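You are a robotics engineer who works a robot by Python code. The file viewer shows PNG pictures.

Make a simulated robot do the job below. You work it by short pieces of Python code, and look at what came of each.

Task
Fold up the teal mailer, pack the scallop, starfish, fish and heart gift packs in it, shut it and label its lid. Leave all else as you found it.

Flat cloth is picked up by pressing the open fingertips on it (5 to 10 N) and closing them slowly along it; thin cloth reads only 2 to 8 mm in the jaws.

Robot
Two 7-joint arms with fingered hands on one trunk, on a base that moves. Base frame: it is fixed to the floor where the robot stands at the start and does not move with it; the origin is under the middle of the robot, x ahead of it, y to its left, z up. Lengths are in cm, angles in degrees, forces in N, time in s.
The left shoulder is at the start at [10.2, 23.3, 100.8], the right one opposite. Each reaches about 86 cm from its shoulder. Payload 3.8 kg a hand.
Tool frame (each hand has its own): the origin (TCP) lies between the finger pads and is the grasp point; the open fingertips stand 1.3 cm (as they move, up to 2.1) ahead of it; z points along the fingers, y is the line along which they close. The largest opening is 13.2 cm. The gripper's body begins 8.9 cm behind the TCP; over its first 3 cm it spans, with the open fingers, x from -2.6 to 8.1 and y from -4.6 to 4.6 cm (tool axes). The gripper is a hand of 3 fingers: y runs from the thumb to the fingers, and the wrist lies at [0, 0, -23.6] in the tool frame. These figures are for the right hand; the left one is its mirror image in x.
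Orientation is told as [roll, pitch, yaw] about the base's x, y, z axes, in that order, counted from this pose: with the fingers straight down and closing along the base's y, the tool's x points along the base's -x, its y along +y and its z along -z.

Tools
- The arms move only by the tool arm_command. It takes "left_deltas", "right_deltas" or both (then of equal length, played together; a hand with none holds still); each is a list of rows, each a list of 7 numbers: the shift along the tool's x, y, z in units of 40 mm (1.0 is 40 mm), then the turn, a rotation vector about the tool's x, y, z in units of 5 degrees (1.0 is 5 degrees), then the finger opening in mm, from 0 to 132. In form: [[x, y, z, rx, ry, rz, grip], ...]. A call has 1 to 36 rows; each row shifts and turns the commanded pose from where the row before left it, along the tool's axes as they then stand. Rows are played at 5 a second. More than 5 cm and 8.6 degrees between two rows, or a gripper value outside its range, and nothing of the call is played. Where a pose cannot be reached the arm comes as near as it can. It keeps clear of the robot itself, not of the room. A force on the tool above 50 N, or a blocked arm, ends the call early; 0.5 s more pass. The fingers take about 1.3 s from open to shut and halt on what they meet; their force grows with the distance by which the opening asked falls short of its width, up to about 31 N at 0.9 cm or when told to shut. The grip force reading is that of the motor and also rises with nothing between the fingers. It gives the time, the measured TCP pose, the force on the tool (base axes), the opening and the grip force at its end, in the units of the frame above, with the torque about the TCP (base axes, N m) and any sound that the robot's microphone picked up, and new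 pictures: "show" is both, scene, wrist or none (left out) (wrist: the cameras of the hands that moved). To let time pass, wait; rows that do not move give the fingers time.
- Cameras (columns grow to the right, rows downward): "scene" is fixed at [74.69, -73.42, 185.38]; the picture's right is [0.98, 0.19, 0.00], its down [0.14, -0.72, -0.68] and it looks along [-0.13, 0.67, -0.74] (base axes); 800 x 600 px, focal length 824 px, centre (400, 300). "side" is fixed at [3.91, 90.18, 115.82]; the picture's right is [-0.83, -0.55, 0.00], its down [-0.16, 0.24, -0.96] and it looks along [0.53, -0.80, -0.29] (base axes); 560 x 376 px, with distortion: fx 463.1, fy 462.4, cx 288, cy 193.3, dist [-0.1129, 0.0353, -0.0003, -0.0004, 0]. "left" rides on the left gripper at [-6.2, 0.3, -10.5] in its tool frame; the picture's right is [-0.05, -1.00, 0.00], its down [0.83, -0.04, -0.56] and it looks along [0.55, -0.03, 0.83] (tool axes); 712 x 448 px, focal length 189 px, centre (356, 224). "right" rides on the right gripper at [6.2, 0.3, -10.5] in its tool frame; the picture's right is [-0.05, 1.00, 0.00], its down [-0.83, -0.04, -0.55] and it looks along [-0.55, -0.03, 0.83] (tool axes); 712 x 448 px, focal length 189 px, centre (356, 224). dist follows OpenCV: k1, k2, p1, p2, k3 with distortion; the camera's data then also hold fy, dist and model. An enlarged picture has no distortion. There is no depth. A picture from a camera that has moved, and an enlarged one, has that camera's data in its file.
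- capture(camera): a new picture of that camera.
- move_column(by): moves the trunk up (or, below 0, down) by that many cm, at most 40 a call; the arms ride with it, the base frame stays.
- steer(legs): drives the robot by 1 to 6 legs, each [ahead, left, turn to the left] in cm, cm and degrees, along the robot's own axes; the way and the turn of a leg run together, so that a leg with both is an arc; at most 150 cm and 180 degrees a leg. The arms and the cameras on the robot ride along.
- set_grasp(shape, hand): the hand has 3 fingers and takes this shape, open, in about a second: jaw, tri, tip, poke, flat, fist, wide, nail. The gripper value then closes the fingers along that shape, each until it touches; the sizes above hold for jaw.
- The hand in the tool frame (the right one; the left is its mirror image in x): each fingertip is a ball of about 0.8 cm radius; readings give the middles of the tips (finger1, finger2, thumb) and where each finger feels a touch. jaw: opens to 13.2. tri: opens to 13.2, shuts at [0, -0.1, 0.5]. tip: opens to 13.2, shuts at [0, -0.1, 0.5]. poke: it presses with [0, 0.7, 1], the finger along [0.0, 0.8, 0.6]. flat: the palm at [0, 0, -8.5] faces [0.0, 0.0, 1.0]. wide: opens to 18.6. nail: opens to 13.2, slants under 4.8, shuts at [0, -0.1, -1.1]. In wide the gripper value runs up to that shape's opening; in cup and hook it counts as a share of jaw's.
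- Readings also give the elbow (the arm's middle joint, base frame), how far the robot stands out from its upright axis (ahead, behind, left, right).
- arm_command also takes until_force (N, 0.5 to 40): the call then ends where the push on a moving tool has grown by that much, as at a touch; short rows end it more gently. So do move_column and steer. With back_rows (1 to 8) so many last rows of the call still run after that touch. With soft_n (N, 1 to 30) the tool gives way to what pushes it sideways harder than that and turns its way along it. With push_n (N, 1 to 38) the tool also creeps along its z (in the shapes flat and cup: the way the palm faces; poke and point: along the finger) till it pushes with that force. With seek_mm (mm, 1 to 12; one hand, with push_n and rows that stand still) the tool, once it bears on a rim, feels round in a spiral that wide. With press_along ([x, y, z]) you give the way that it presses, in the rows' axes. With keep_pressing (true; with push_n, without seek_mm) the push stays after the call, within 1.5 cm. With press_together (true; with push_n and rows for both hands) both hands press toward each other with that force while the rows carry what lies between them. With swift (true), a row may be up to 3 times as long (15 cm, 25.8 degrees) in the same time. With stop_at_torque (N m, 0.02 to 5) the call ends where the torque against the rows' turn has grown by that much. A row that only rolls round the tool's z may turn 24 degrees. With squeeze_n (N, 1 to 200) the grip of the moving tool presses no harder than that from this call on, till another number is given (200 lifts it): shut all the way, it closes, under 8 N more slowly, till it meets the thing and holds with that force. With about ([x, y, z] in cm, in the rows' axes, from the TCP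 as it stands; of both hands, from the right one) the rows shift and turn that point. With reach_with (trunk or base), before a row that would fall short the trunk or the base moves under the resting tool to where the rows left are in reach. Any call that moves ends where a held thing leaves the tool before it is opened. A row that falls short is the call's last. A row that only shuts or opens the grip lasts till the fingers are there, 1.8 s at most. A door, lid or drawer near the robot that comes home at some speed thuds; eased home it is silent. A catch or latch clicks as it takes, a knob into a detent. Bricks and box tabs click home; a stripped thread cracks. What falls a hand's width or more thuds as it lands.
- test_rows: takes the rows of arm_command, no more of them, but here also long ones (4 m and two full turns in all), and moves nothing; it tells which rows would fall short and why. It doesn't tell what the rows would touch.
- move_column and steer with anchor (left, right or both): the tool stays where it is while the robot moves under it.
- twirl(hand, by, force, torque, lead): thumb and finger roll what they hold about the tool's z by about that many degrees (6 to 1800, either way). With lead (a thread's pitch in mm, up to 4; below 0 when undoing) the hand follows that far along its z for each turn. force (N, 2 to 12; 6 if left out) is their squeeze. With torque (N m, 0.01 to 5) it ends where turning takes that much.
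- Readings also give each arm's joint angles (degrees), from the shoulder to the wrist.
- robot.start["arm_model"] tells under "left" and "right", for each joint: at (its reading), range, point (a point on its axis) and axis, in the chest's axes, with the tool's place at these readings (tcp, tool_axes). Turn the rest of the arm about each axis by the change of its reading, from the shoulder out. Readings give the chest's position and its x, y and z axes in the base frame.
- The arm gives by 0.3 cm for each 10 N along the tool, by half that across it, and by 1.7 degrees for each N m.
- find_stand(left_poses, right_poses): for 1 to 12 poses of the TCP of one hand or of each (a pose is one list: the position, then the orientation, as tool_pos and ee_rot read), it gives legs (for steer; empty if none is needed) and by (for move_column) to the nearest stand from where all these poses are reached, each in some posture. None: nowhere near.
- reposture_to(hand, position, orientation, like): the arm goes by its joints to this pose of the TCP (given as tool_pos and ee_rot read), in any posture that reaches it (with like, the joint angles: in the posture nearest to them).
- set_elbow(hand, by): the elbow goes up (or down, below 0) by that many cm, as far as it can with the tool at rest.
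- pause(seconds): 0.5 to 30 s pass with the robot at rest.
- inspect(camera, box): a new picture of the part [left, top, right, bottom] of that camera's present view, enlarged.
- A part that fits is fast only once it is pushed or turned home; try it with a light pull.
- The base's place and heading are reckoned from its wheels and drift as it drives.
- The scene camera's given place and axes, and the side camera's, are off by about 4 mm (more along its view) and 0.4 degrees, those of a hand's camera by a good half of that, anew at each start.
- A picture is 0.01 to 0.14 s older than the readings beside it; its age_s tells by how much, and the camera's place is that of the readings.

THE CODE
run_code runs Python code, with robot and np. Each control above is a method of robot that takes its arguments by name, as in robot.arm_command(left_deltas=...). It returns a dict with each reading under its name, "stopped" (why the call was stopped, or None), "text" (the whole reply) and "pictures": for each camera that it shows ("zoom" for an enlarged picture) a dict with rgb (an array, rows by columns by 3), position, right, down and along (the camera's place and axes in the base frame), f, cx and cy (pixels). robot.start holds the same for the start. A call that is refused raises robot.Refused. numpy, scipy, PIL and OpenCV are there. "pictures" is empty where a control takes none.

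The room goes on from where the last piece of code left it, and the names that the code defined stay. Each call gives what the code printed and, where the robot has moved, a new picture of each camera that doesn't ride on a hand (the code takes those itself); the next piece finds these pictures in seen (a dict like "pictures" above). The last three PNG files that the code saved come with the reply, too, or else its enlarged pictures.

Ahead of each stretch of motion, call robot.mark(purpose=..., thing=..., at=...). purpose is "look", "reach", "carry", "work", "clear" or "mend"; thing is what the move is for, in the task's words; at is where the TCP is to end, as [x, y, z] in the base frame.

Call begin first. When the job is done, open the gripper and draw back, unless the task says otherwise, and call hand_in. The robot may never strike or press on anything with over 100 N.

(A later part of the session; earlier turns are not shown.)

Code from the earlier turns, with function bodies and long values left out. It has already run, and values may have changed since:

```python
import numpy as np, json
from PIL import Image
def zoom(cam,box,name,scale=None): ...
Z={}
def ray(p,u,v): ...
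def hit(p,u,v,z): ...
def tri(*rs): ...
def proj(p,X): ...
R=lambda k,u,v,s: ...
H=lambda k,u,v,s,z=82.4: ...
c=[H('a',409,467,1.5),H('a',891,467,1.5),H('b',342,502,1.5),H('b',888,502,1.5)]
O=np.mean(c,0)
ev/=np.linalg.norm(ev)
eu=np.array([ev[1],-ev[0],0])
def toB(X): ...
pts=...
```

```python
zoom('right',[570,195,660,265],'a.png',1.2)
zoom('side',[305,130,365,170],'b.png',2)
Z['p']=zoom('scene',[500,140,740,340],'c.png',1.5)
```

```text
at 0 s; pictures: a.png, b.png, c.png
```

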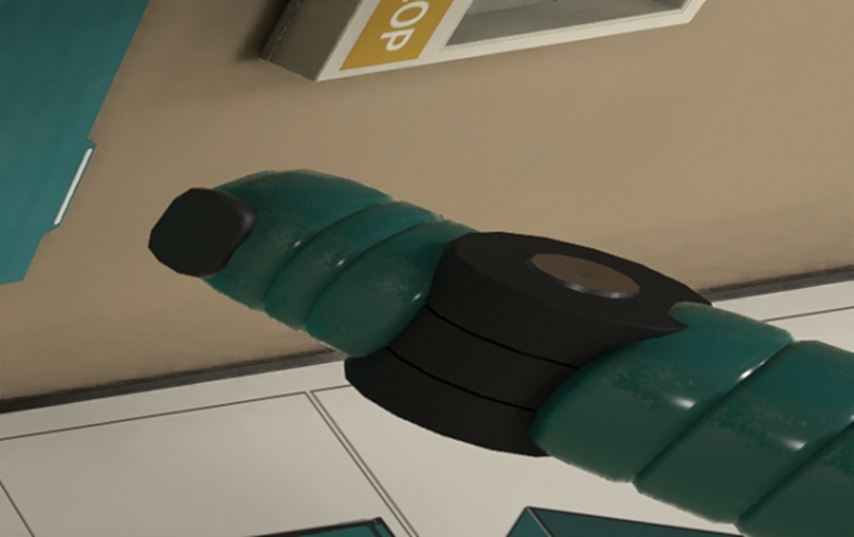

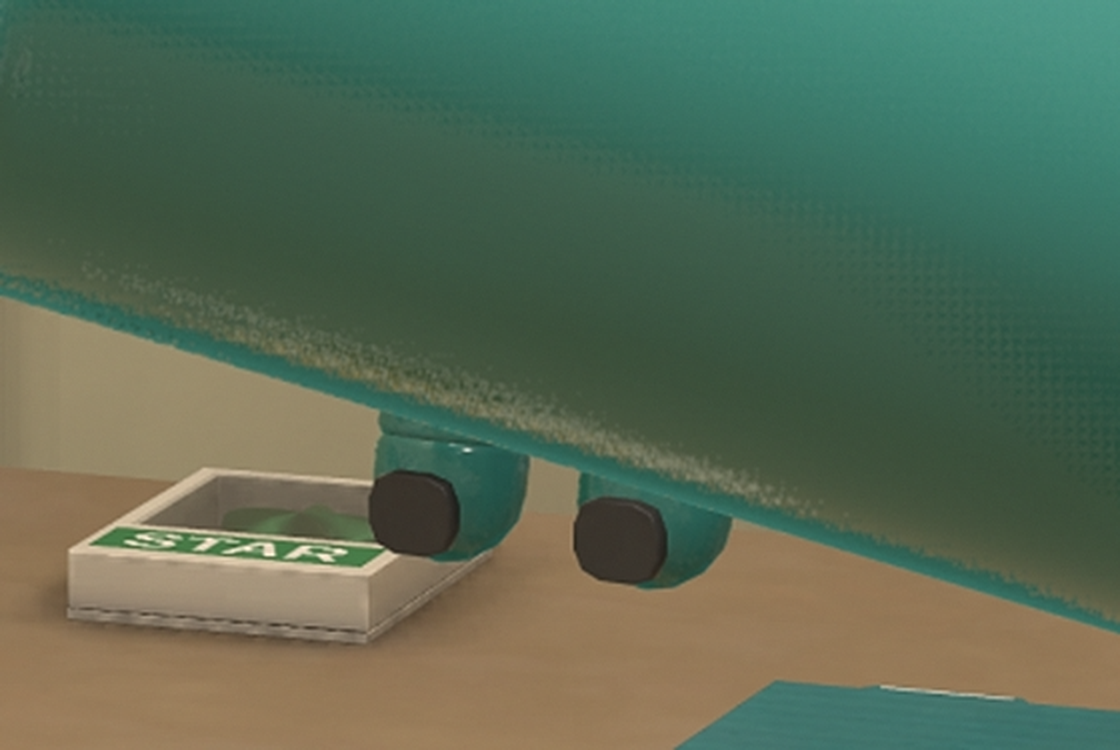

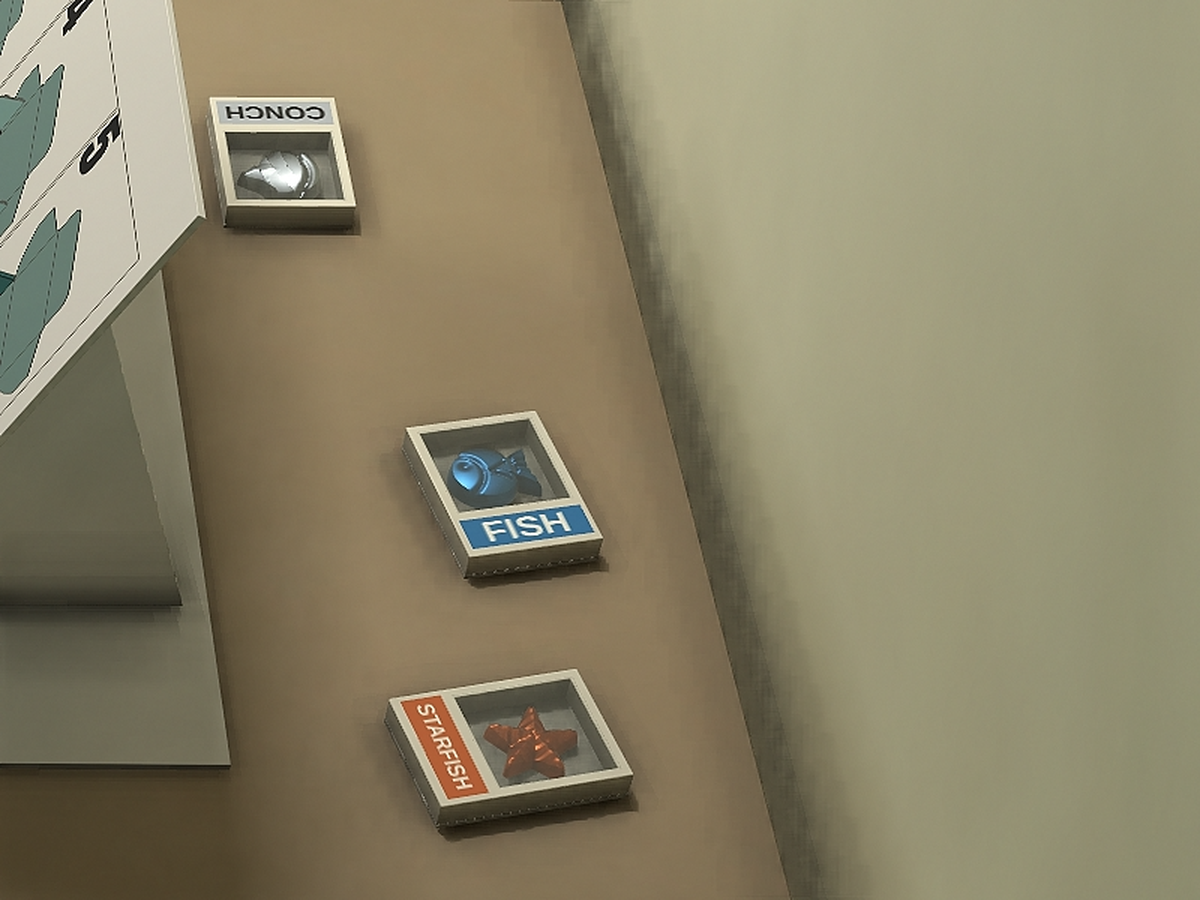

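```python
Z['cs']=zoom('scene',[330,20,630,330],'a.png',1.5)
Z['cd']=zoom('side',[0,90,300,345],'b.png',2)
Z['ds']=zoom('side',[215,115,345,185],'c.png',2)
```

```text
at 0 s; pictures: a.png, b.png, c.png
```

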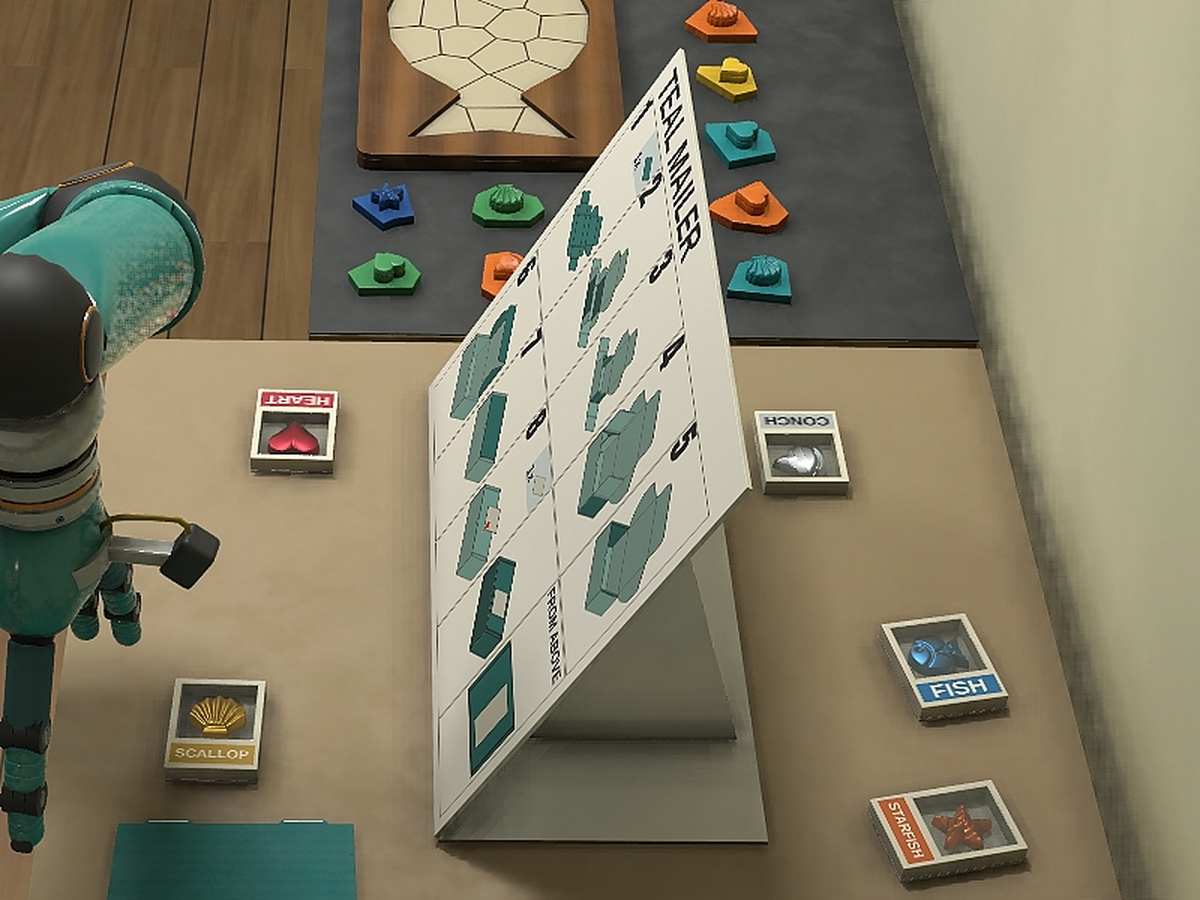

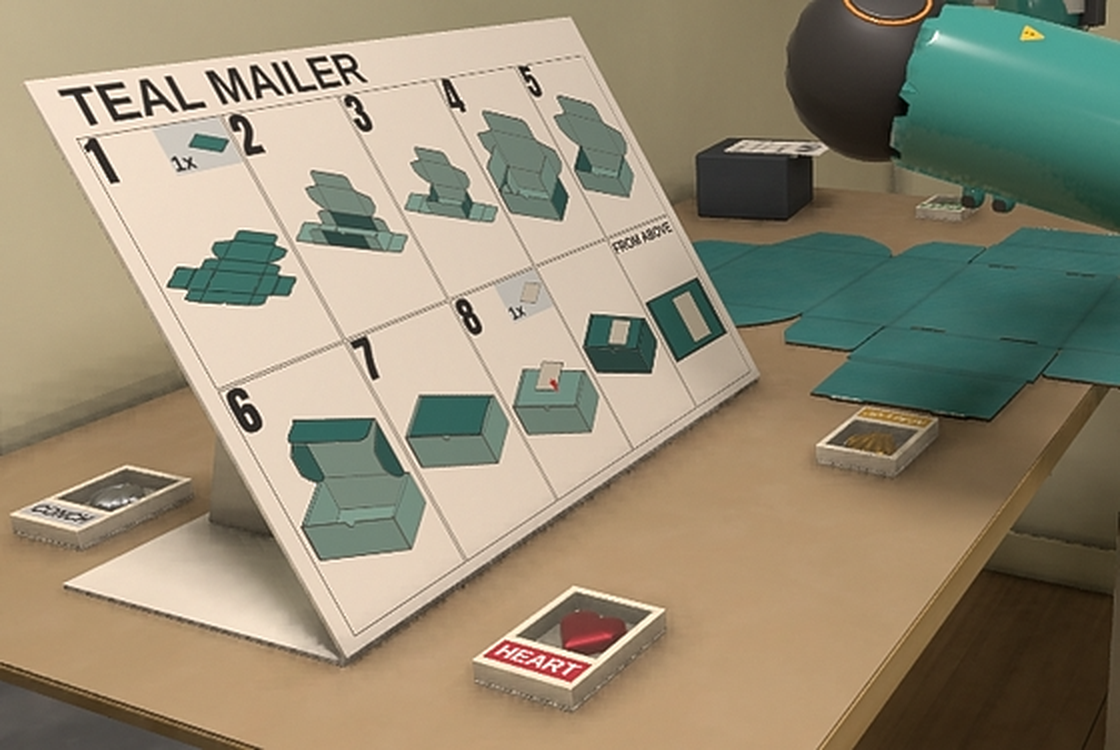

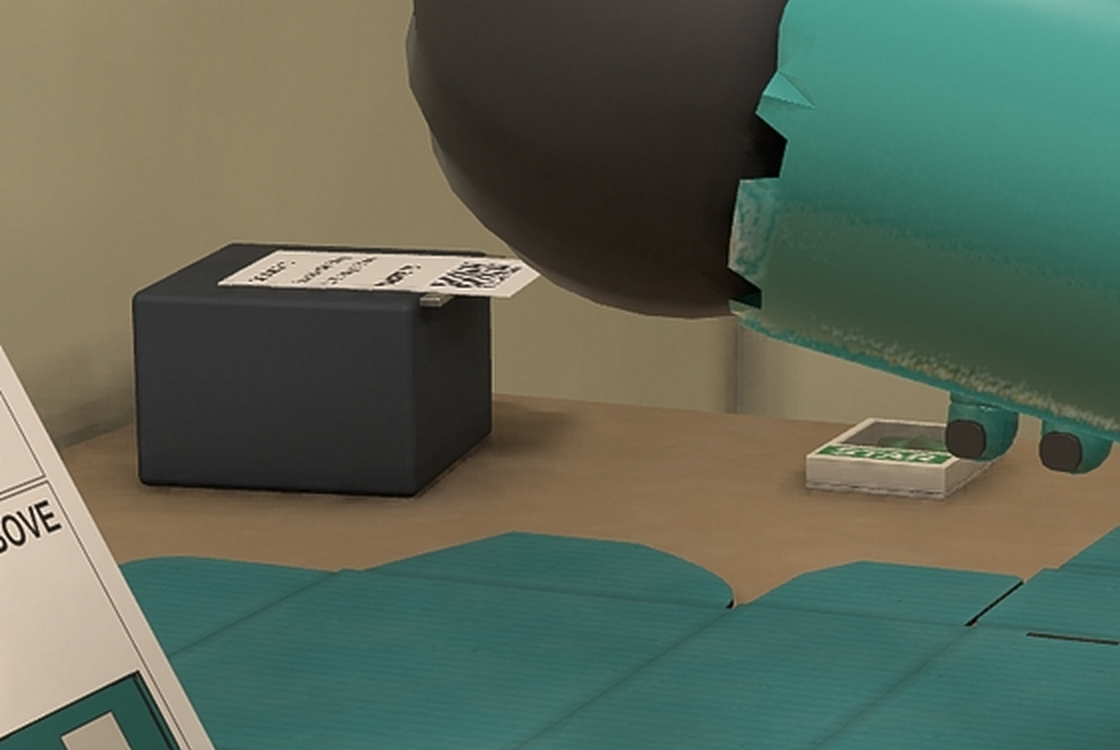

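```python
Z['lab']=zoom('scene',[560,500,740,600],'b.png',1)
def T2(*a):
    x,e=tri(*[R(*q) for q in a]); return toB(x),e
print('card top L',T2(('cs',680,48,1.5),('cd',23,81,2)))
print('card top R',T2(('cs',747,489,1.5),('cd',571,16,2)))
print('card bot L',T2(('cs',429,388,1.5),('cd',346,657,2)))
print('card bot R',T2(('cs',435,835,1.5),('cd',759,378,2)))
print('card foot',toB(H('cs',767,841,1.5,82.4)))
print('heart',T2(('cs',258,389,1.5),('cd',571,683,2)),T2(('cs',339,391,1.5),('cd',473,657,2)),T2(('cs',333,460,1.5),('cd',576,587,2)),T2(('cs',250,458,1.5),('cd',666,608,2)))
print('scallop',T2(('f',817,402,1.5),('s2',514,540,2)),T2(('f',1049,409,1.5),('s2',163,476,2)),T2(('f',1027,637,1.5),('s2',380,306,2)),T2(('f',786,632,1.5),('s2',705,358,2)))
print('scallop bottom', toB(H('s2',512,615,2,82.1)), toB(H('f',787,670,1.5,82.1)))
print('label',T2(('lab',118,561,1),('ds',512,297,2)),T2(('lab',522,489,1),('ds',218,283,2)))
print('disp',T2(('lab',212,468,1),('ds',412,306,2)),T2(('lab',582,406,1),('ds',134,296,2)))
for n,q in dict(fish=[(406,427),(536,411),(602,538),(468,557)],starfish=[(390,698),(577,670),(633,774),(441,807)]).items():
    print(n,np.array([toB(H('p',*a,1.5,83.9)) for a in q]))
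print('table', [toB(H('cs',*a,1.5,82.1)) for a in [(108,372),(140,340),(982,348),(1120,895),(30,895)]])
print('star',[toB(H('ds',*a,2,83.9)) for a in [(807,458),(945,469),(872,418)]])
print('label far',[toB(H('ds',*a,2,90.3)) for a in [(277,251),(218,283),(512,297)]])
```

```text
card top L (array([ 26.88,  68.6 , 108.79]), [0.24, 0.24])
card top R (array([ 26.44,  26.58, 108.76]), [0.22, 0.22])
card bot L (array([11.83, 68.77, 82.85]), [0.25, 0.25])
card bot R (array([11.42, 27.1 , 82.64]), [0.26, 0.26])
card foot [30.87 27.01 82.4 ]
heart (array([ 0.04, 67.66, 83.69]), [0.18, 0.18]) (array([ 5.56, 67.46, 83.6 ]), [0.27, 0.27]) (array([ 5.15, 60.08, 83.47]), [0.34, 0.34]) (array([-0.32, 60.31, 83.56]), [0.23, 0.23])
scallop (array([-4.17, 39.29, 83.49]), [0.25, 0.25]) (array([ 1.32, 39.04, 83.48]), [0.25, 0.25]) (array([ 1.01, 31.62, 83.46]), [0.27, 0.27]) (array([-4.44, 31.81, 83.48]), [0.21, 0.21])
scallop bottom [-4.23 38.8  82.1 ] [-4.31 32.   82.1 ]
label (array([ 29.71, -24.74,  89.59]), [0.31, 0.31]) (array([ 40.98, -22.79,  89.69]), [0.29, 0.29])
disp (array([ 32.64, -22.14,  89.52]), [0.36, 0.36]) (array([ 43.24, -20.32,  89.47]), [0.31, 0.31])
fish [[39.7  43.82 83.9 ]
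 [45.07 44.77 83.9 ]
 [46.41 37.48 83.9 ]
 [41.03 36.43 83.9 ]]
starfish [[36.94 28.96 83.9 ]
 [44.19 30.4  83.9 ]
 [45.31 25.15 83.9 ]
 [38.02 23.54 83.9 ]]
table [array([-10.59,  71.85,  82.1 ]), array([-8.57, 75.61, 82.1 ]), array([51.66, 74.66, 82.1 ]), array([50.55, 23.15, 82.1 ]), array([-11.44,  23.15,  82.1 ])]
star [array([ 18.41, -26.82,  83.9 ]), array([ 13.11, -27.02,  83.9 ]), array([ 18.54, -34.49,  83.9 ])]
label far [array([ 39.99, -26.3 ,  90.3 ]), array([ 38.74, -19.21,  90.3 ]), array([ 27.58, -20.72,  90.3 ])]
at 0 s; pictures: b.png
```

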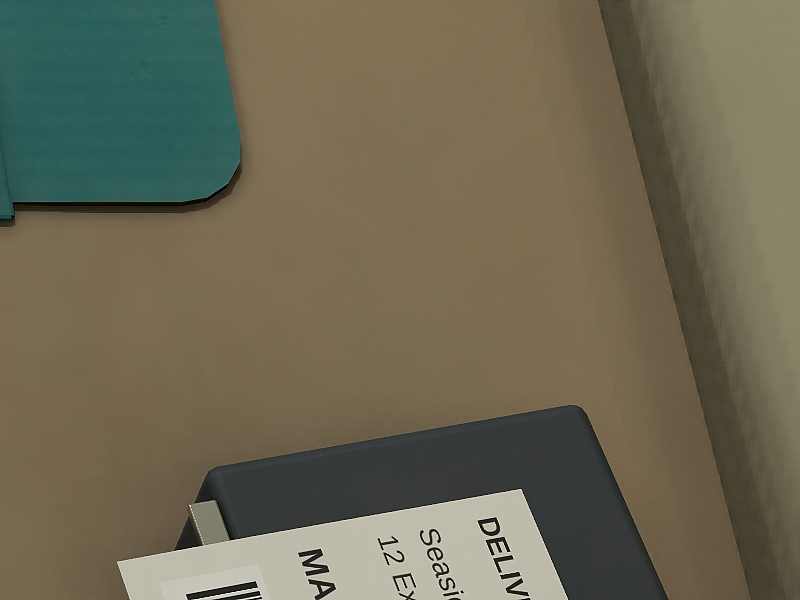

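```python
from scipy.spatial.transform import Rotation as Rot, Slerp
from scipy.optimize import least_squares
R0=np.diag([-1.,1,-1])
def rpy2R(a): return Rot.from_euler('xyz',a,degrees=True).as_matrix()@R0
def R2rpy(M): return Rot.from_matrix(M@R0).as_euler('xyz',degrees=True)
S=dict(robot.start)
def pose(h,s=None):
    s=s or S
    return np.array(s[h+'_tool_pos'],float), rpy2R(s[h+'_ee_rot'])
def toolray(h,p,u,v):
    P,M=pose(h); o,d=ray(p,u,v); return M.T@(o-P), M.T@d
def onx(h,p,u,v,x):
    o,d=toolray(h,p,u,v); return o+d*(x-o[0])/d[0]
for n,q,x in [('f PIP',(971,346),2.3),('f DIP',(914,244),2.2),('t PIP',(134,428),1.2),('t DIP',(163,324),1.1)]:
    print(n,onx('right',Z['r'],q[0]/1.5,q[1]/1.5,x))
AM=robot.start['arm_model']
def fk(h,q):
    m=AM[h]; Rm=np.eye(3); t=np.zeros(3); pts=[]
    for i in range(7):
        p=np.array(m['point'][i]); a=np.array(m['axis'][i])
        pts.append(Rm@p+t)
        Ri=Rot.from_rotvec(a/np.linalg.norm(a)*np.radians(q[i]-m['at'][i])).as_matrix()
        t=t+Rm@(p-Ri@p); Rm=Rm@Ri
    return Rm@np.array(m['tcp'])+t, Rm@np.array(m['tool_axes']).T, np.array(pts)
C=np.array(S['chest axes']).T; cp=np.array(S['chest position'])
for h in ['left','right']:
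    p,M,pts=fk(h,S[h+'_joint angles']); print(C@p+cp,'\n',C@M,'\n',pts@C.T+cp)
```

```text
f PIP [ 2.3   5.28 -5.19]
f DIP [ 2.2   6.36 -2.25]
t PIP [ 1.2  -5.54 -4.81]
t DIP [ 1.1  -6.79 -1.86]
[43.12  8.5  98.25] 
 [[-1. -0.  0.]
 [-0.  1. -0.]
 [-0. -0. -1.]] 
 [[  7.18  17.31  99.08]
 [ 10.23  23.25 100.81]
 [ 18.76  27.47 102.6 ]
 [ 39.51  34.89 108.25]
 [ 42.53  26.81 113.26]
 [ 43.09   8.51 121.88]
 [ 43.09   8.51 116.38]]
[ 38.17 -21.83 101.99] 
 [[-1.  0.  0.]
 [ 0.  1. -0.]
 [-0. -0. -1.]] 
 [[  7.18 -17.47  99.08]
 [ 10.22 -23.38 100.92]
 [ 15.68 -30.94 103.52]
 [ 29.93 -46.83 111.41]
 [ 34.03 -39.68 117.01]
 [ 38.09 -21.82 125.64]
 [ 38.11 -21.82 120.14]]
at 0 s; pictures: none, as the robot has not moved
```

```python
pr=robot.capture(camera='right')['pictures']['right']
for n,q,z in [('side table corner',(194,218),82),('side table edge',(110,90),82),('side table edge',(50,0),82),('my table corner',(200,217),82.1),('leg foot',(288,133),0),('leg foot2',(313,148),0),('wall base',(100,0),0),('wall base',(200,160),0),('foot',(380,36),5),('foot',(430,32),5),('leg foot3',(515,98),0)]:
    print(n,toB(hit(pr,*q,z)))
ps=robot.capture(camera='scene')['pictures']['scene']
for n,q,z in [('toe',(208,527),5),('knee',(175,430),45),('knee',(135,525),45)]:
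    print(n,hit(ps,*q,z))
Image.fromarray(ps['rgb']).save('a.png')
```

```text
side table corner [-13.3 -40.9  82. ]
side table edge [-32.91 -37.65  82.  ]
side table edge [-40.79 -36.44  82.  ]
my table corner [-13.25 -39.53  82.1 ]
leg foot [-17.52 -46.12   0.  ]
leg foot2 [ -7.03 -35.8    0.  ]
wall base [-80.14 -97.86   0.  ]
wall base [ -16.68 -102.18    0.  ]
foot [-42.13   8.03   5.  ]
foot [-38.38  27.96   5.  ]
leg foot3 [-4.99 69.62  0.  ]
toe [12.32  9.12  5.  ]
knee [12.27  9.79 45.  ]
knee [ 12.75 -11.37  45.  ]
at 0 s; pictures: a.png
```

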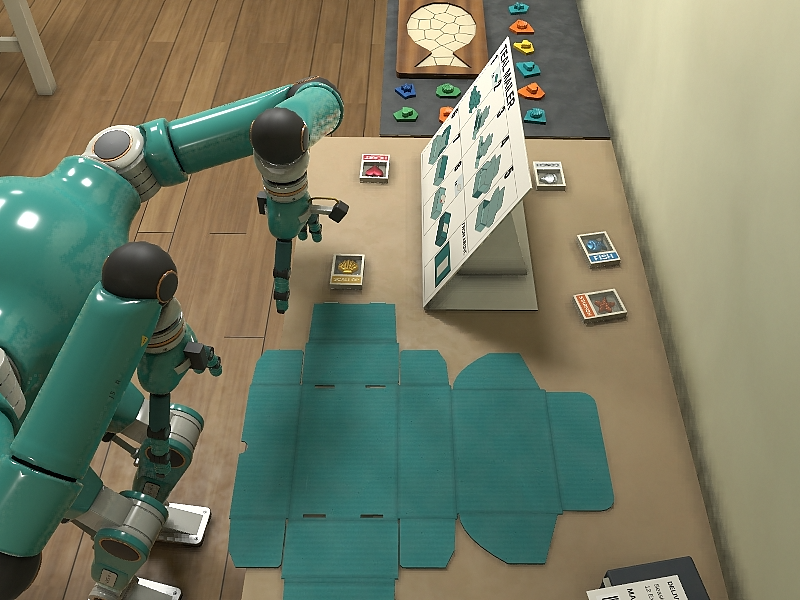

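```python
def upd(r):
    for k,v in r.items():
        if k not in ('pictures',): S[k]=v
    return r
robot.mark(purpose='reach',thing='teal mailer',at=[53,-3,84])
r=upd(robot.move_column(by=11,anchor='both'))
print(r['text'])
```

```text
time: 2.4
left_tool_pos: [43.11, 8.58, 98.12]
left_ee_rot: [0.0, 0.1, 0.0]
left_ft_force: [-0.6, -0.3, 1.2]
left_wrist_torque: [-0.02, 0.02, 0.02]
left_opening: 13.18
left_finger_force: 0.1
left_shape: jaw
left_fingertips: [[-1.18, 7.36, 0.53], [1.19, 7.34, 0.53], [0.03, -7.51, 0.38]]
left_joint angles: [106.7, 53.2, -57.5, 111.7, -80.5, 103.1, -6.4]
left_elbow: [37.0, 36.87, 114.54]
right_tool_pos: [38.16, -21.72, 101.93]
right_ee_rot: [-0.2, 0.0, 0.0]
right_ft_force: [0.2, 0.7, 0.2]
right_wrist_torque: [0.0, 0.01, -0.02]
right_opening: 13.19
right_finger_force: 0.1
right_shape: jaw
right_fingertips: [[1.21, 7.4, 0.47], [-1.16, 7.41, 0.43], [0.0, -7.44, 0.39]]
right_joint angles: [108.9, 82.9, -57.9, 126.1, 112.6, -99.1, -18.1]
right_elbow: [26.52, -48.66, 119.52]
trunk travel left (down, up): [-41.0, 7.2]
robot x, y, heading: [0.38, 0.07, 0.1]
stands out: [51.8, 28.0, 43.5, 55.0]
chest position: [3.07, -0.03, 110.95]
chest axes: [[0.9221, 0.0, -0.387], [0.0, 1.0, 0.0], [0.387, 0.0, 0.9221]]
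at 2 s; pictures: scene, side
```

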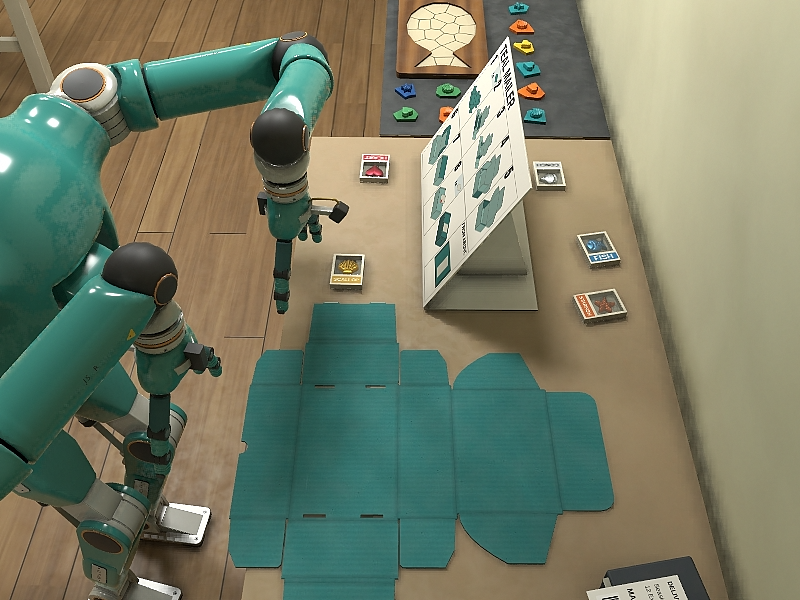

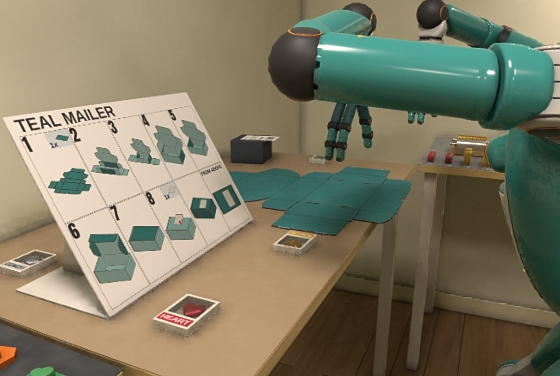

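```python
ang0=np.degrees(np.arctan2(eu[1],eu[0]))
def leg_to(xy,head):
    x,y,h=S['robot x, y, heading']; th=np.radians(head-h)
    d=np.array(xy[:2])-[x,y]; a=np.radians(h)+th/2
    k=1 if abs(th)<1e-6 else (th/2)/np.sin(th/2)
    return [float(k*(d[0]*np.cos(a)+d[1]*np.sin(a))),float(k*(-d[0]*np.sin(a)+d[1]*np.cos(a))),float(head-h)]
tgt=O-52*eu+2*ev
leg=leg_to(tgt,ang0); print(tgt,leg)
r=upd(robot.steer(legs=[leg])); print(r['text'])
```

```text
[  3.17 -18.39  82.4 ] [1.0059546847292218, -18.66625281780908, 10.842044250901889]
time: 4.8
left_tool_pos: [43.44, -1.78, 98.17]
left_ee_rot: [0.0, 0.0, 11.1]
left_ft_force: [-0.2, -0.4, 0.2]
left_wrist_torque: [-0.01, 0.02, 0.0]
left_opening: 13.18
left_finger_force: 0.1
left_shape: jaw
left_fingertips: [[-1.18, 7.36, 0.53], [1.19, 7.34, 0.53], [0.03, -7.51, 0.38]]
left_joint angles: [106.7, 53.3, -57.5, 111.7, -80.5, 103.1, -6.3]
left_elbow: [31.92, 25.04, 114.46]
right_tool_pos: [44.5, -32.45, 102.08]
right_ee_rot: [-0.1, -0.2, 11.0]
right_ft_force: [0.5, -0.8, 0.2]
right_wrist_torque: [-0.02, 0.01, 0.03]
right_opening: 13.19
right_finger_force: 0.0
right_shape: jaw
right_fingertips: [[1.21, 7.4, 0.47], [-1.16, 7.41, 0.43], [0.0, -7.44, 0.39]]
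right_joint angles: [109.0, 82.8, -57.9, 126.0, 112.6, -99.1, -18.1]
right_elbow: [38.18, -61.29, 119.76]
trunk travel left (down, up): [-40.8, 7.4]
robot x, y, heading: [2.74, -18.33, 11.1]
stands out: [51.8, 28.0, 43.6, 54.9]
chest position: [5.86, -17.7, 110.97]
chest axes: [[0.9054, 0.175, -0.3868], [-0.1901, 0.9818, -0.0006], [0.3797, 0.0741, 0.9222]]
at 5 s; pictures: scene, side
```

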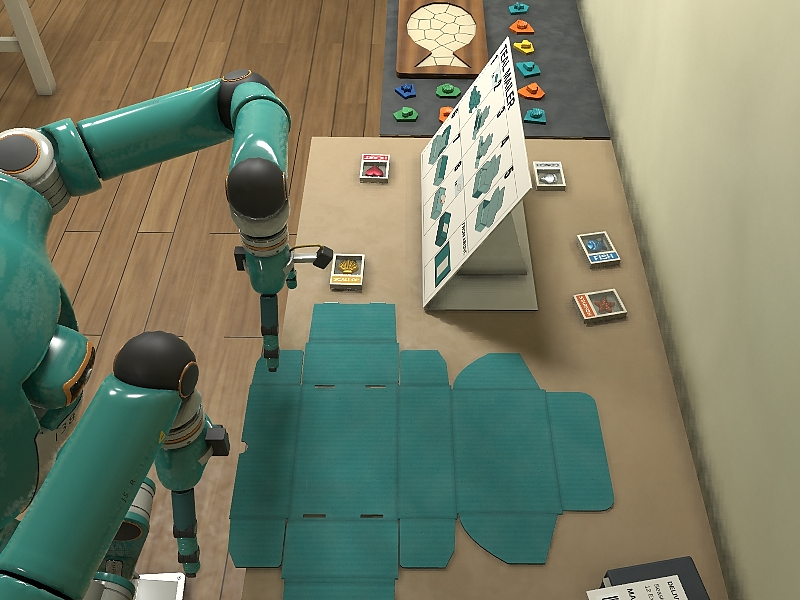

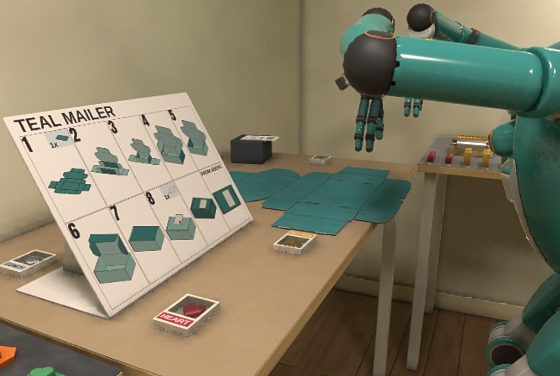

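```python
import cv2
def Tm(R=np.eye(3),t=(0,0,0)):
    M=np.eye(4); M[:3,:3]=R; M[:3,3]=t; return M
def rot(ax,deg): return Rot.from_rotvec(np.array(ax,float)/np.linalg.norm(ax)*np.radians(deg)).as_matrix()
def hinge(p,ax,deg):
    Rm=rot(ax,deg); p=np.array(p,float); return Tm(Rm,p-Rm@p)
TW=Tm(rot([0,0,1],ang0),[O[0],O[1],0])   # table frame -> fixed cameras' frame
TR=TW.copy()                               # table frame -> robot's reckoned frame
ZT=82.4
def panels(a={},bp=(0,0,0),zh=-0.15):
    g=lambda k:a.get(k,0)
    B=Tm(rot([0,0,1],bp[2]),[bp[0],bp[1],ZT]); out={}
    def add(n,T,P): out[n]=(T@np.array([[x,y,0,1] for x,y in P]).T).T[:,:3]
    add('base',B,[(-7.5,-11.6),(7.5,-11.6),(7.5,11.6),(-7.5,11.6)])
    F=B@hinge([-7.5,0,zh],[0,1,0],g('F')); K=B@hinge([7.5,0,zh],[0,-1,0],g('B'))
    add('F',F,[(-7.5,-11.3),(-15.5,-11.3),(-15.5,-1.1),(-14.45,0),(-15.5,1.1),(-15.5,11.3),(-7.5,11.3)])
    add('B',K,[(7.5,-11.3),(15.65,-11.3),(15.65,11.3),(7.5,11.3)])
    L=K@hinge([15.7,0,zh],[0,-1,0],g('L')); add('L',L,[(15.7,-10.5),(30.2,-10.5),(30.2,10.5),(15.7,10.5)])
    T=L@hinge([30.2,0,zh],[0,-1,0],g('T')); add('T',T,[(30.2,-10.03),(35.8,-10.03),(37,-9.5),(37.55,-8.3),(37.55,8.3),(37,9.5),(35.8,10.03),(30.2,10.03)])
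    for s,n in((1,'l'),(-1,'r')):
        ear=[(7.75,11.3),(7.75,17.9),(8.15,18.3),(13.77,18.3),(15.03,15.88),(15.3,11.3)]
        add('eF'+n,F@hinge([0,s*11.3,zh],[s,0,0],g('eF'+n)),[(-x,s*y) for x,y in ear])
        add('eB'+n,K@hinge([0,s*11.3,zh],[s,0,0],g('eB'+n)),[(x,s*y) for x,y in ear])
        Ow=B@hinge([0,s*11.6,zh],[s,0,0],g('O'+n)); add('O'+n,Ow,[(-7.55,s*11.6),(-7.55,s*19.8),(7.55,s*19.8),(7.55,s*11.6)])
        Sp=Ow@hinge([0,s*19.8,zh],[s,0,0],g('S'+n)); I=Sp@hinge([0,s*20.43,zh],[s,0,0],g('I'+n))
        add('I'+n,I,[(x,s*y) for x,y in[(-7.12,20.43),(-6.87,28.35),(-5.3,28.35),(-5.1,28.67),(-2.7,28.67),(-2.5,28.35),(2.5,28.35),(2.7,28.67),(5.1,28.67),(5.3,28.35),(6.87,28.35),(7.12,20.43)]])
        add('D'+n,L@hinge([0,s*10.5,zh],[s,0,0],g('D'+n)),[(x,s*y) for x,y in[(15.85,10.5),(16.09,11.65),(17.08,13.5),(19,15.5),(22,17.7),(26.88,17.7),(29.42,10.5)]])
        for k in(1,-1): add('slot'+n+str(k),B,[(k*2.38,s*11.22),(k*5.49,s*11.22),(k*5.49,s*10.74),(k*2.38,s*10.74)])
    return out
def ap(T,P): P=np.array(P,float); return P@T[:3,:3].T+T[:3,3]
def shot(cam,box=None):
    p=robot.inspect(camera=cam,box=box)['pictures']['zoom'] if box else robot.capture(camera=cam)['pictures'][cam]
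    p=dict(p); p['T']=(TR if cam in('left','right') else TW).copy(); return p
def show(p,name,polys=None,scale=1.5):
    im=cv2.resize(np.ascontiguousarray(p['rgb']),None,fx=scale,fy=scale,interpolation=cv2.INTER_CUBIC)
    for n,P in (polys or {}).items():
        X=ap(p['T'],P)
        if ((X-p['position'])@p['along']).min()<0.5: continue
        uv=proj(p,X)*scale-0.5
        cv2.polylines(im,[np.round(uv*8).astype(np.int32)],True,(255,60,60),1,cv2.LINE_AA,3)
    Image.fromarray(im).save(name)
def rayB(p,u,v,s=1.5):
    o,d=ray(p,u/s,v/s); Ti=np.linalg.inv(p['T']); return ap(Ti,o),Ti[:3,:3]@d
def hitB(p,u,v,val,ax=2,s=1.5):
    o,d=rayB(p,u,v,s); return o+d*(val-o[ax])/d[ax]
pl=shot('left',[230,0,700,200]); show(pl,'a.png',panels(),2)
pr=shot('right',[300,100,640,320]); show(pr,'b.png',panels(),2)
```

```text
at 5 s; pictures: a.png, b.png
```

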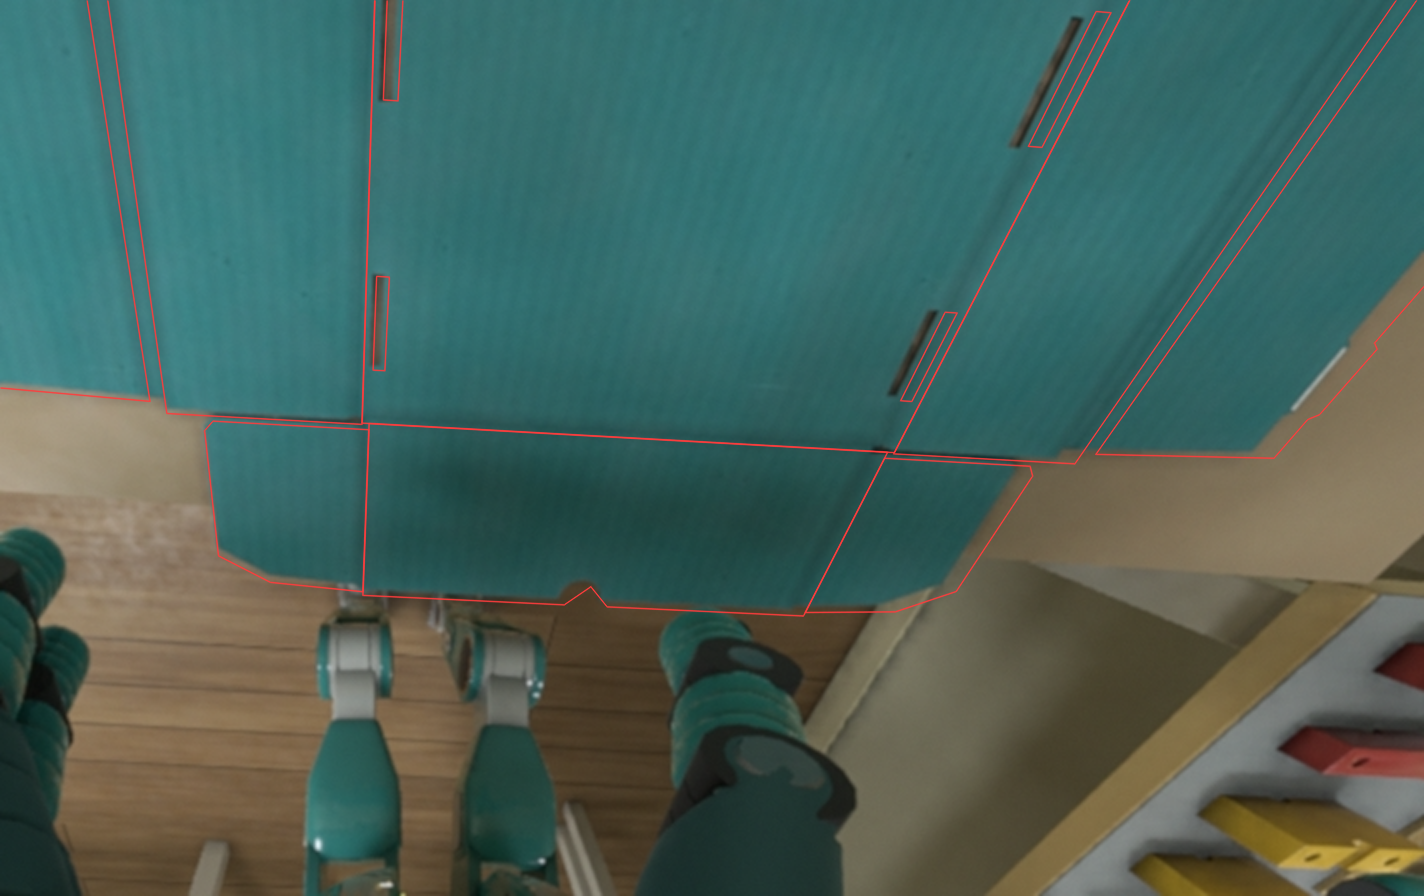

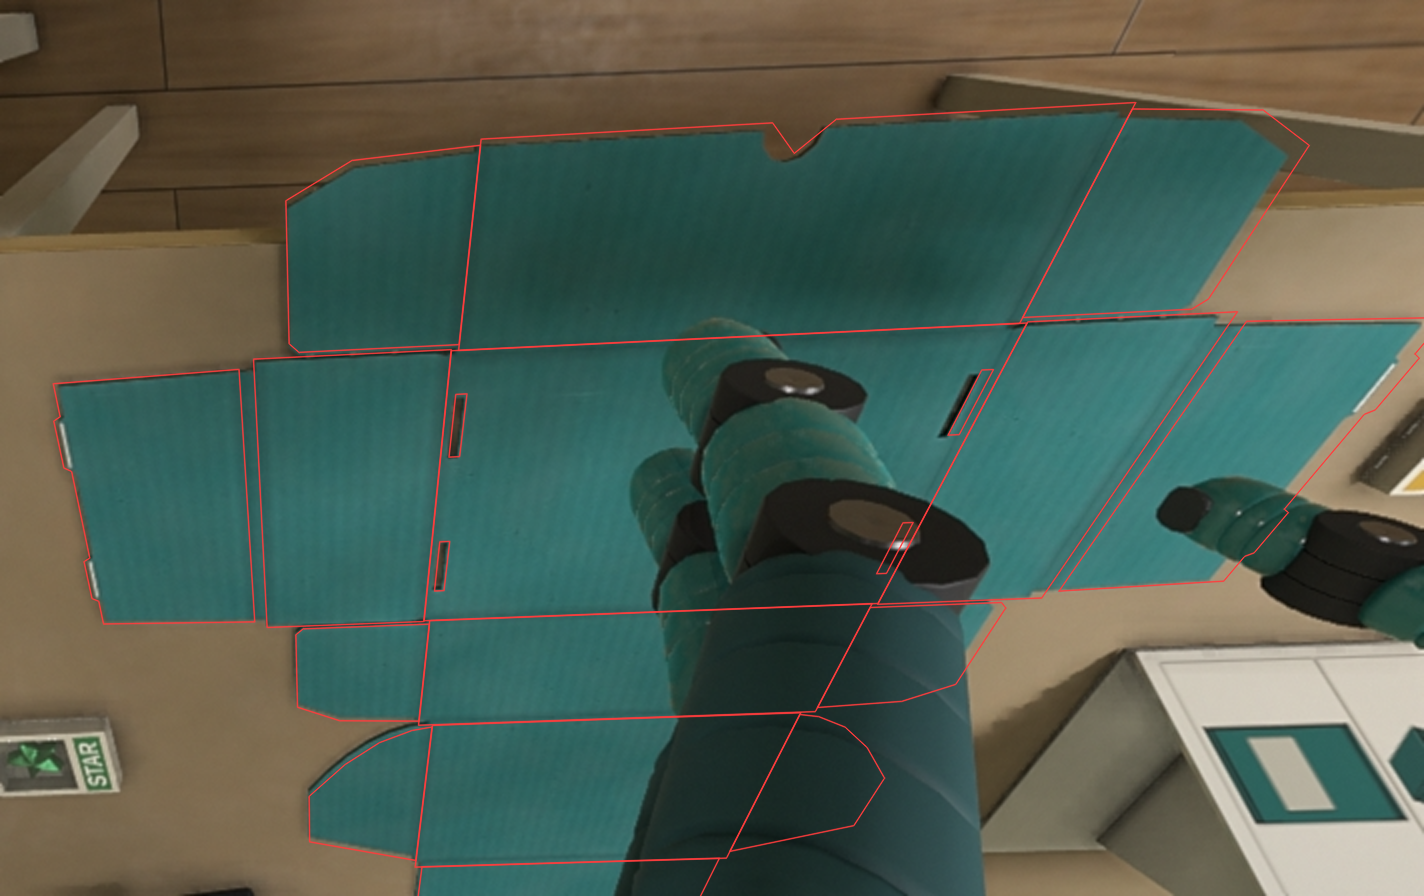

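```python
obs=[(pl,(389,100),(2.38,10.98)),(pl,(380,276),(-2.38,10.98)),(pl,(377,369),(-5.49,10.98)),(pl,(1077,18),(5.49,-10.98)),(pl,(1015,147),(2.38,-10.98)),(pl,(933,311),(-2.38,-10.98)),(pl,(892,395),(-5.49,-10.98)),(pl,(1254,452),(-6.87,-28.35)),(pl,(167,409),(-7.55,19.8)),(pl,(1059,458),(-7.55,-19.8)),
(pr,(57,384),(-6.87,-28.35)),(pr,(105,624),(6.87,-28.35)),(pr,(459,395),(-5.49,-10.98)),(pr,(453,457),(-2.38,-10.98)),(pr,(443,543),(2.38,-10.98)),(pr,(438,591),(5.49,-10.98)),(pr,(975,375),(-5.49,10.98)),(pr,(944,436),(-2.38,10.98)),(pr,(1419,323),(-6.87,28.35)),(pr,(1216,316),(-7.55,19.8)),(pr,(478,149),(-15.5,-11.3)),(pr,(1122,112),(-15.5,11.3))]
def res(x,ob):
    T=TW@Tm(rot([0,0,1],x[3]),x[:3])
    return np.concatenate([proj(p,ap(T,[X[0],X[1],ZT]))*2-uv for p,uv,X in ob])
for ob in (obs[:10],obs[10:],obs):
    f=least_squares(res,np.zeros(4),args=(ob,)); print(f.x,np.abs(f.fun).mean())
TR=TW@Tm(rot([0,0,1],f.x[3]),f.x[:3])
```

```text
[ 0.08  0.12 -0.69  0.03] 1.1472815402606387
[ 0.37  0.03 -0.5  -0.16] 1.4629246273874739
[ 0.2   0.1  -0.66 -0.16] 3.2087343754025084
at 5 s; pictures: none, as the robot has not moved
```

```python
TW=TW@Tm(t=[0,0,82.4]); TR=TR@Tm(t=[0,0,82.4]); ZT=0.
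def U(v): v=np.array(v,float); return v/np.linalg.norm(v)
def Rzy(z,y):
    z=U(z); y=np.array(y,float); y=U(y-z*(y@z)); return np.stack([np.cross(y,z),y,z],1)
def Rd(yaw=0,tu=0,tv=0):
    # hand down, yawed; then wrist leaned toward +u by tu and toward +v by tv (degrees)
    w=U([np.tan(np.radians(tu)),np.tan(np.radians(tv)),1]); ax=np.cross([0,0,1],w); n=np.linalg.norm(ax)
    L=np.eye(3) if n<1e-9 else rot(ax,np.degrees(np.arcsin(n)))
    return L@rot([0,0,1],yaw)@R0
def cur(h):
    P,M=pose(h); Ti=np.linalg.inv(TR); return ap(Ti,P),Ti[:3,:3]@M
G={'left':132.,'right':132.}
def tips(h): P,M=cur(h); return np.array(S[h+'_fingertips'])@M.T+P
def dense(h,wps,start=None):
    P,M=start or cur(h); Ps=[P];Ms=[M];gs=[G[h]]
    for w in wps:
        Ps.append(np.array(w[0],float)); Ms.append(w[1] if w[1] is not None else Ms[-1]); gs.append(w[2] if len(w)>2 and w[2] is not None else gs[-1])
    return np.array(Ps),Ms,np.array(gs,float)
def plan(h,wps,step=3.5,deg=7.5,n=None,smooth=0,gstep=20,start=None):
    Ps,Ms,gs=dense(h,wps,start); rr=Rot.from_matrix(np.array(Ms))
    c=[max(np.linalg.norm(Ps[i+1]-Ps[i])/step,np.degrees((rr[i].inv()*rr[i+1]).magnitude())/deg,abs(gs[i+1]-gs[i])/gstep,1e-3) for i in range(len(Ps)-1)]
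    t=np.r_[0,np.cumsum(c)]; n=max(n or 0,int(np.ceil(t[-1]-1e-6)),1)
    tt=np.linspace(0,t[-1],n+1)
    Q=np.stack([np.interp(tt,t,Ps[:,k]) for k in range(3)],1)
    for _ in range(smooth): Q[1:-1]=0.25*Q[:-2]+0.5*Q[1:-1]+0.25*Q[2:]
    return Q,Slerp(t,rr)(np.clip(tt,0,t[-1])).as_matrix(),np.interp(tt,t,gs)
def torows(pl_):
    Q,Ms,gs=pl_; rows=[]
    for i in range(1,len(Q)):
        d=Ms[i-1].T@(Q[i]-Q[i-1])/4; w=np.degrees(Rot.from_matrix(Ms[i-1].T@Ms[i]).as_rotvec())/5
        rows.append([*map(float,d),*map(float,w),float(gs[i])])
    return rows
LAST={}
def mk(left=None,right=None,**k):
    W={h:w for h,w in(('left',left),('right',right)) if w is not None}
    n=max(len(plan(h,w,**k)[0])-1 for h,w in W.items()); k=dict(k,n=n)
    P={h:plan(h,w,**k) for h,w in W.items()}
    return P,{h+'_deltas':torows(p) for h,p in P.items()}
def test(left=None,right=None,**k):
    P,rows=mk(left,right,**k); print(len(list(rows.values())[0]),'rows:',robot.test_rows(**rows)['text'])
def brief(r=None):
    if r is not None:
        print('stopped:',r['stopped'])
        for l in r['text'].split('\n'):
            if not l.startswith(('time','left_tool','right_tool','left_ee','right_ee','left_ft','right_ft','left_wr','right_wr','left_op','right_op','left_finger_f','right_finger_f','left_fingertips','right_fingertips','left_sh','right_sh','left_j','right_j','left_el','right_el','trunk','robot x','stands','chest')): print('  ',l)
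    for h in('left','right'):
        P,M=cur(h); print(h,P,'z',M[:,2],'y',M[:,1],'F',TR[:3,:3].T@S[h+'_ft_force'],'T',TR[:3,:3].T@S[h+'_wrist_torque'],'open',S[h+'_opening'],'gf',S[h+'_finger_force'],'q',np.round(S[h+'_joint angles']).astype(int),'elb',ap(np.linalg.inv(TR),S[h+'_elbow']))
def go(left=None,right=None,hold=0,opt={},quiet=False,**k):
    P,rows=mk(left,right,**k)
    for key in rows: rows[key]+=[[0]*6+[rows[key][-1][6]]]*hold
    n=len(list(rows.values())[0]); m=int(np.ceil(n/36)); sz=int(np.ceil(n/m))
    for i in range(0,n,sz):
        r=upd(robot.arm_command(**{a:b[i:i+sz] for a,b in rows.items()},**opt))
        if r['stopped']: break
    for h,p in P.items():
        G[h]=float(p[2][-1]); LAST[h]=(p[0][-1],p[1][-1])
        Pn,Mn=cur(h); e=np.linalg.norm(Pn-p[0][-1]); ea=np.degrees(Rot.from_matrix(Mn.T@p[1][-1]).magnitude())
        if not quiet: print(h,n,'rows; off by %.2f cm %.1f deg'%(e,ea))
    if not quiet: brief(r)
    return r
def mark(purpose,thing,at): robot.mark(purpose=purpose,thing=thing,at=[round(float(x),1) for x in ap(TR,at)])
brief()
RL=Rd(0,0,25); RF=Rd(90,-35,-10)
ft=np.array([0,3.8,0.5])
p0=np.array([-14.7,-5,-2.6])-RF@ft
print(p0)
test(left=[((2,7,3.5),RL,0)],right=[(p0+[-3,0,4],RF,60),(p0+[-2,0,0],RF,60),(p0,RF,60)])
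```

```text
left [-9.54 10.53 16.43] z [ 0.  0. -1.] y [-0.01  1.    0.  ] F [-0.27 -0.36  0.2 ] T [-0.01  0.02  0.  ] open 13.18 gf 0.1 q [107  53 -58 112 -80 103  -6] elb [-15.83  39.03  32.72]
right [-14.24 -19.8   20.34] z [ 0. -0. -1.] y [-0.  1. -0.] F [ 0.34 -0.88  0.2 ] T [-0.02  0.01  0.03] open 13.19 gf 0.0 q [109  83 -58 126 113 -99 -18] elb [-25.84 -46.94  38.02]
[-11.86  -5.24  -0.04]
15 rows: right hand would fall short: row 8, 9, 10, 11, 12, 13 (row 8: joint 4, 6 at its end (1 is at the shoulder); short by 0.8 cm and 4.0 degrees; another posture of the arm reaches the last pose; with reach_with the robot looks for a place from which the rows are in reach)
left fingertips at the last pose, as now bent (base frame): [[55.5, 3.4, 81.7], [53.2, 3.0, 81.7], [56.8, -10.0, 88.1]]
right fingertips at the last pose, as now bent (base frame): [[38.6, -19.6, 76.8], [38.0, -17.3, 77.2], [50.4, -16.8, 85.5]]
at 5 s; pictures: scene, side
```

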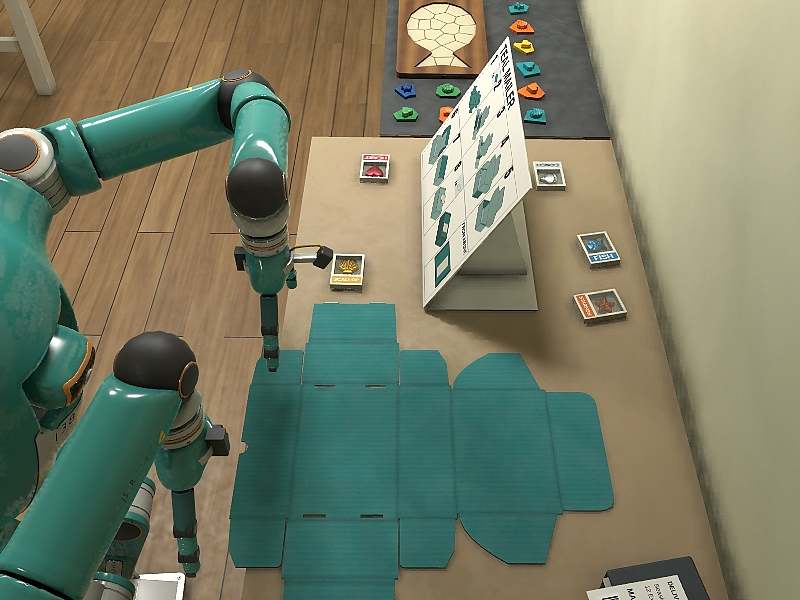

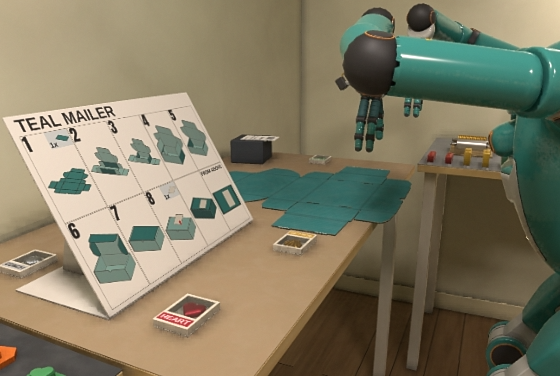

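```python
for tu,tv in((-33,0),(-30,5),(-30,-5)):
    RF=Rd(90,tu,tv); p0=np.array([-14.7,-4.5,-2.6])-RF@ft
    print(tu,tv,p0)
    test(left=[((2,7,3.5),RL,0)],right=[(p0+[-2.5,-2,7],Rd(65,-12,0),80),(p0+[-1.5,0,0.5],RF,60),(p0,RF,60)])
```

```text
-33 0 [-11.79  -4.5   -0.11]
14 rows: every row is in reach
left fingertips at the last pose, as now bent (base frame): [[55.4, 3.4, 81.7], [53.1, 2.9, 81.7], [56.8, -10.1, 88.1]]
right fingertips at the last pose, as now bent (base frame): [[38.4, -19.3, 77.1], [37.9, -17.0, 77.1], [50.4, -15.8, 85.3]]
-30 5 [-11.66  -4.39  -0.27]
14 rows: every row is in reach
left fingertips at the last pose, as now bent (base frame): [[55.4, 3.4, 81.7], [53.1, 2.9, 81.7], [56.8, -10.1, 88.1]]
right fingertips at the last pose, as now bent (base frame): [[38.3, -19.4, 77.4], [37.9, -17.0, 77.2], [50.7, -15.5, 84.8]]
-30 -5 [-11.66  -4.61  -0.27]
14 rows: every row is in reach
left fingertips at the last pose, as now bent (base frame): [[55.4, 3.4, 81.7], [53.1, 2.9, 81.7], [56.8, -10.1, 88.1]]
right fingertips at the last pose, as now bent (base frame): [[38.3, -19.2, 77.2], [37.8, -16.9, 77.4], [50.8, -16.0, 84.8]]
at 5 s; pictures: scene, side
```

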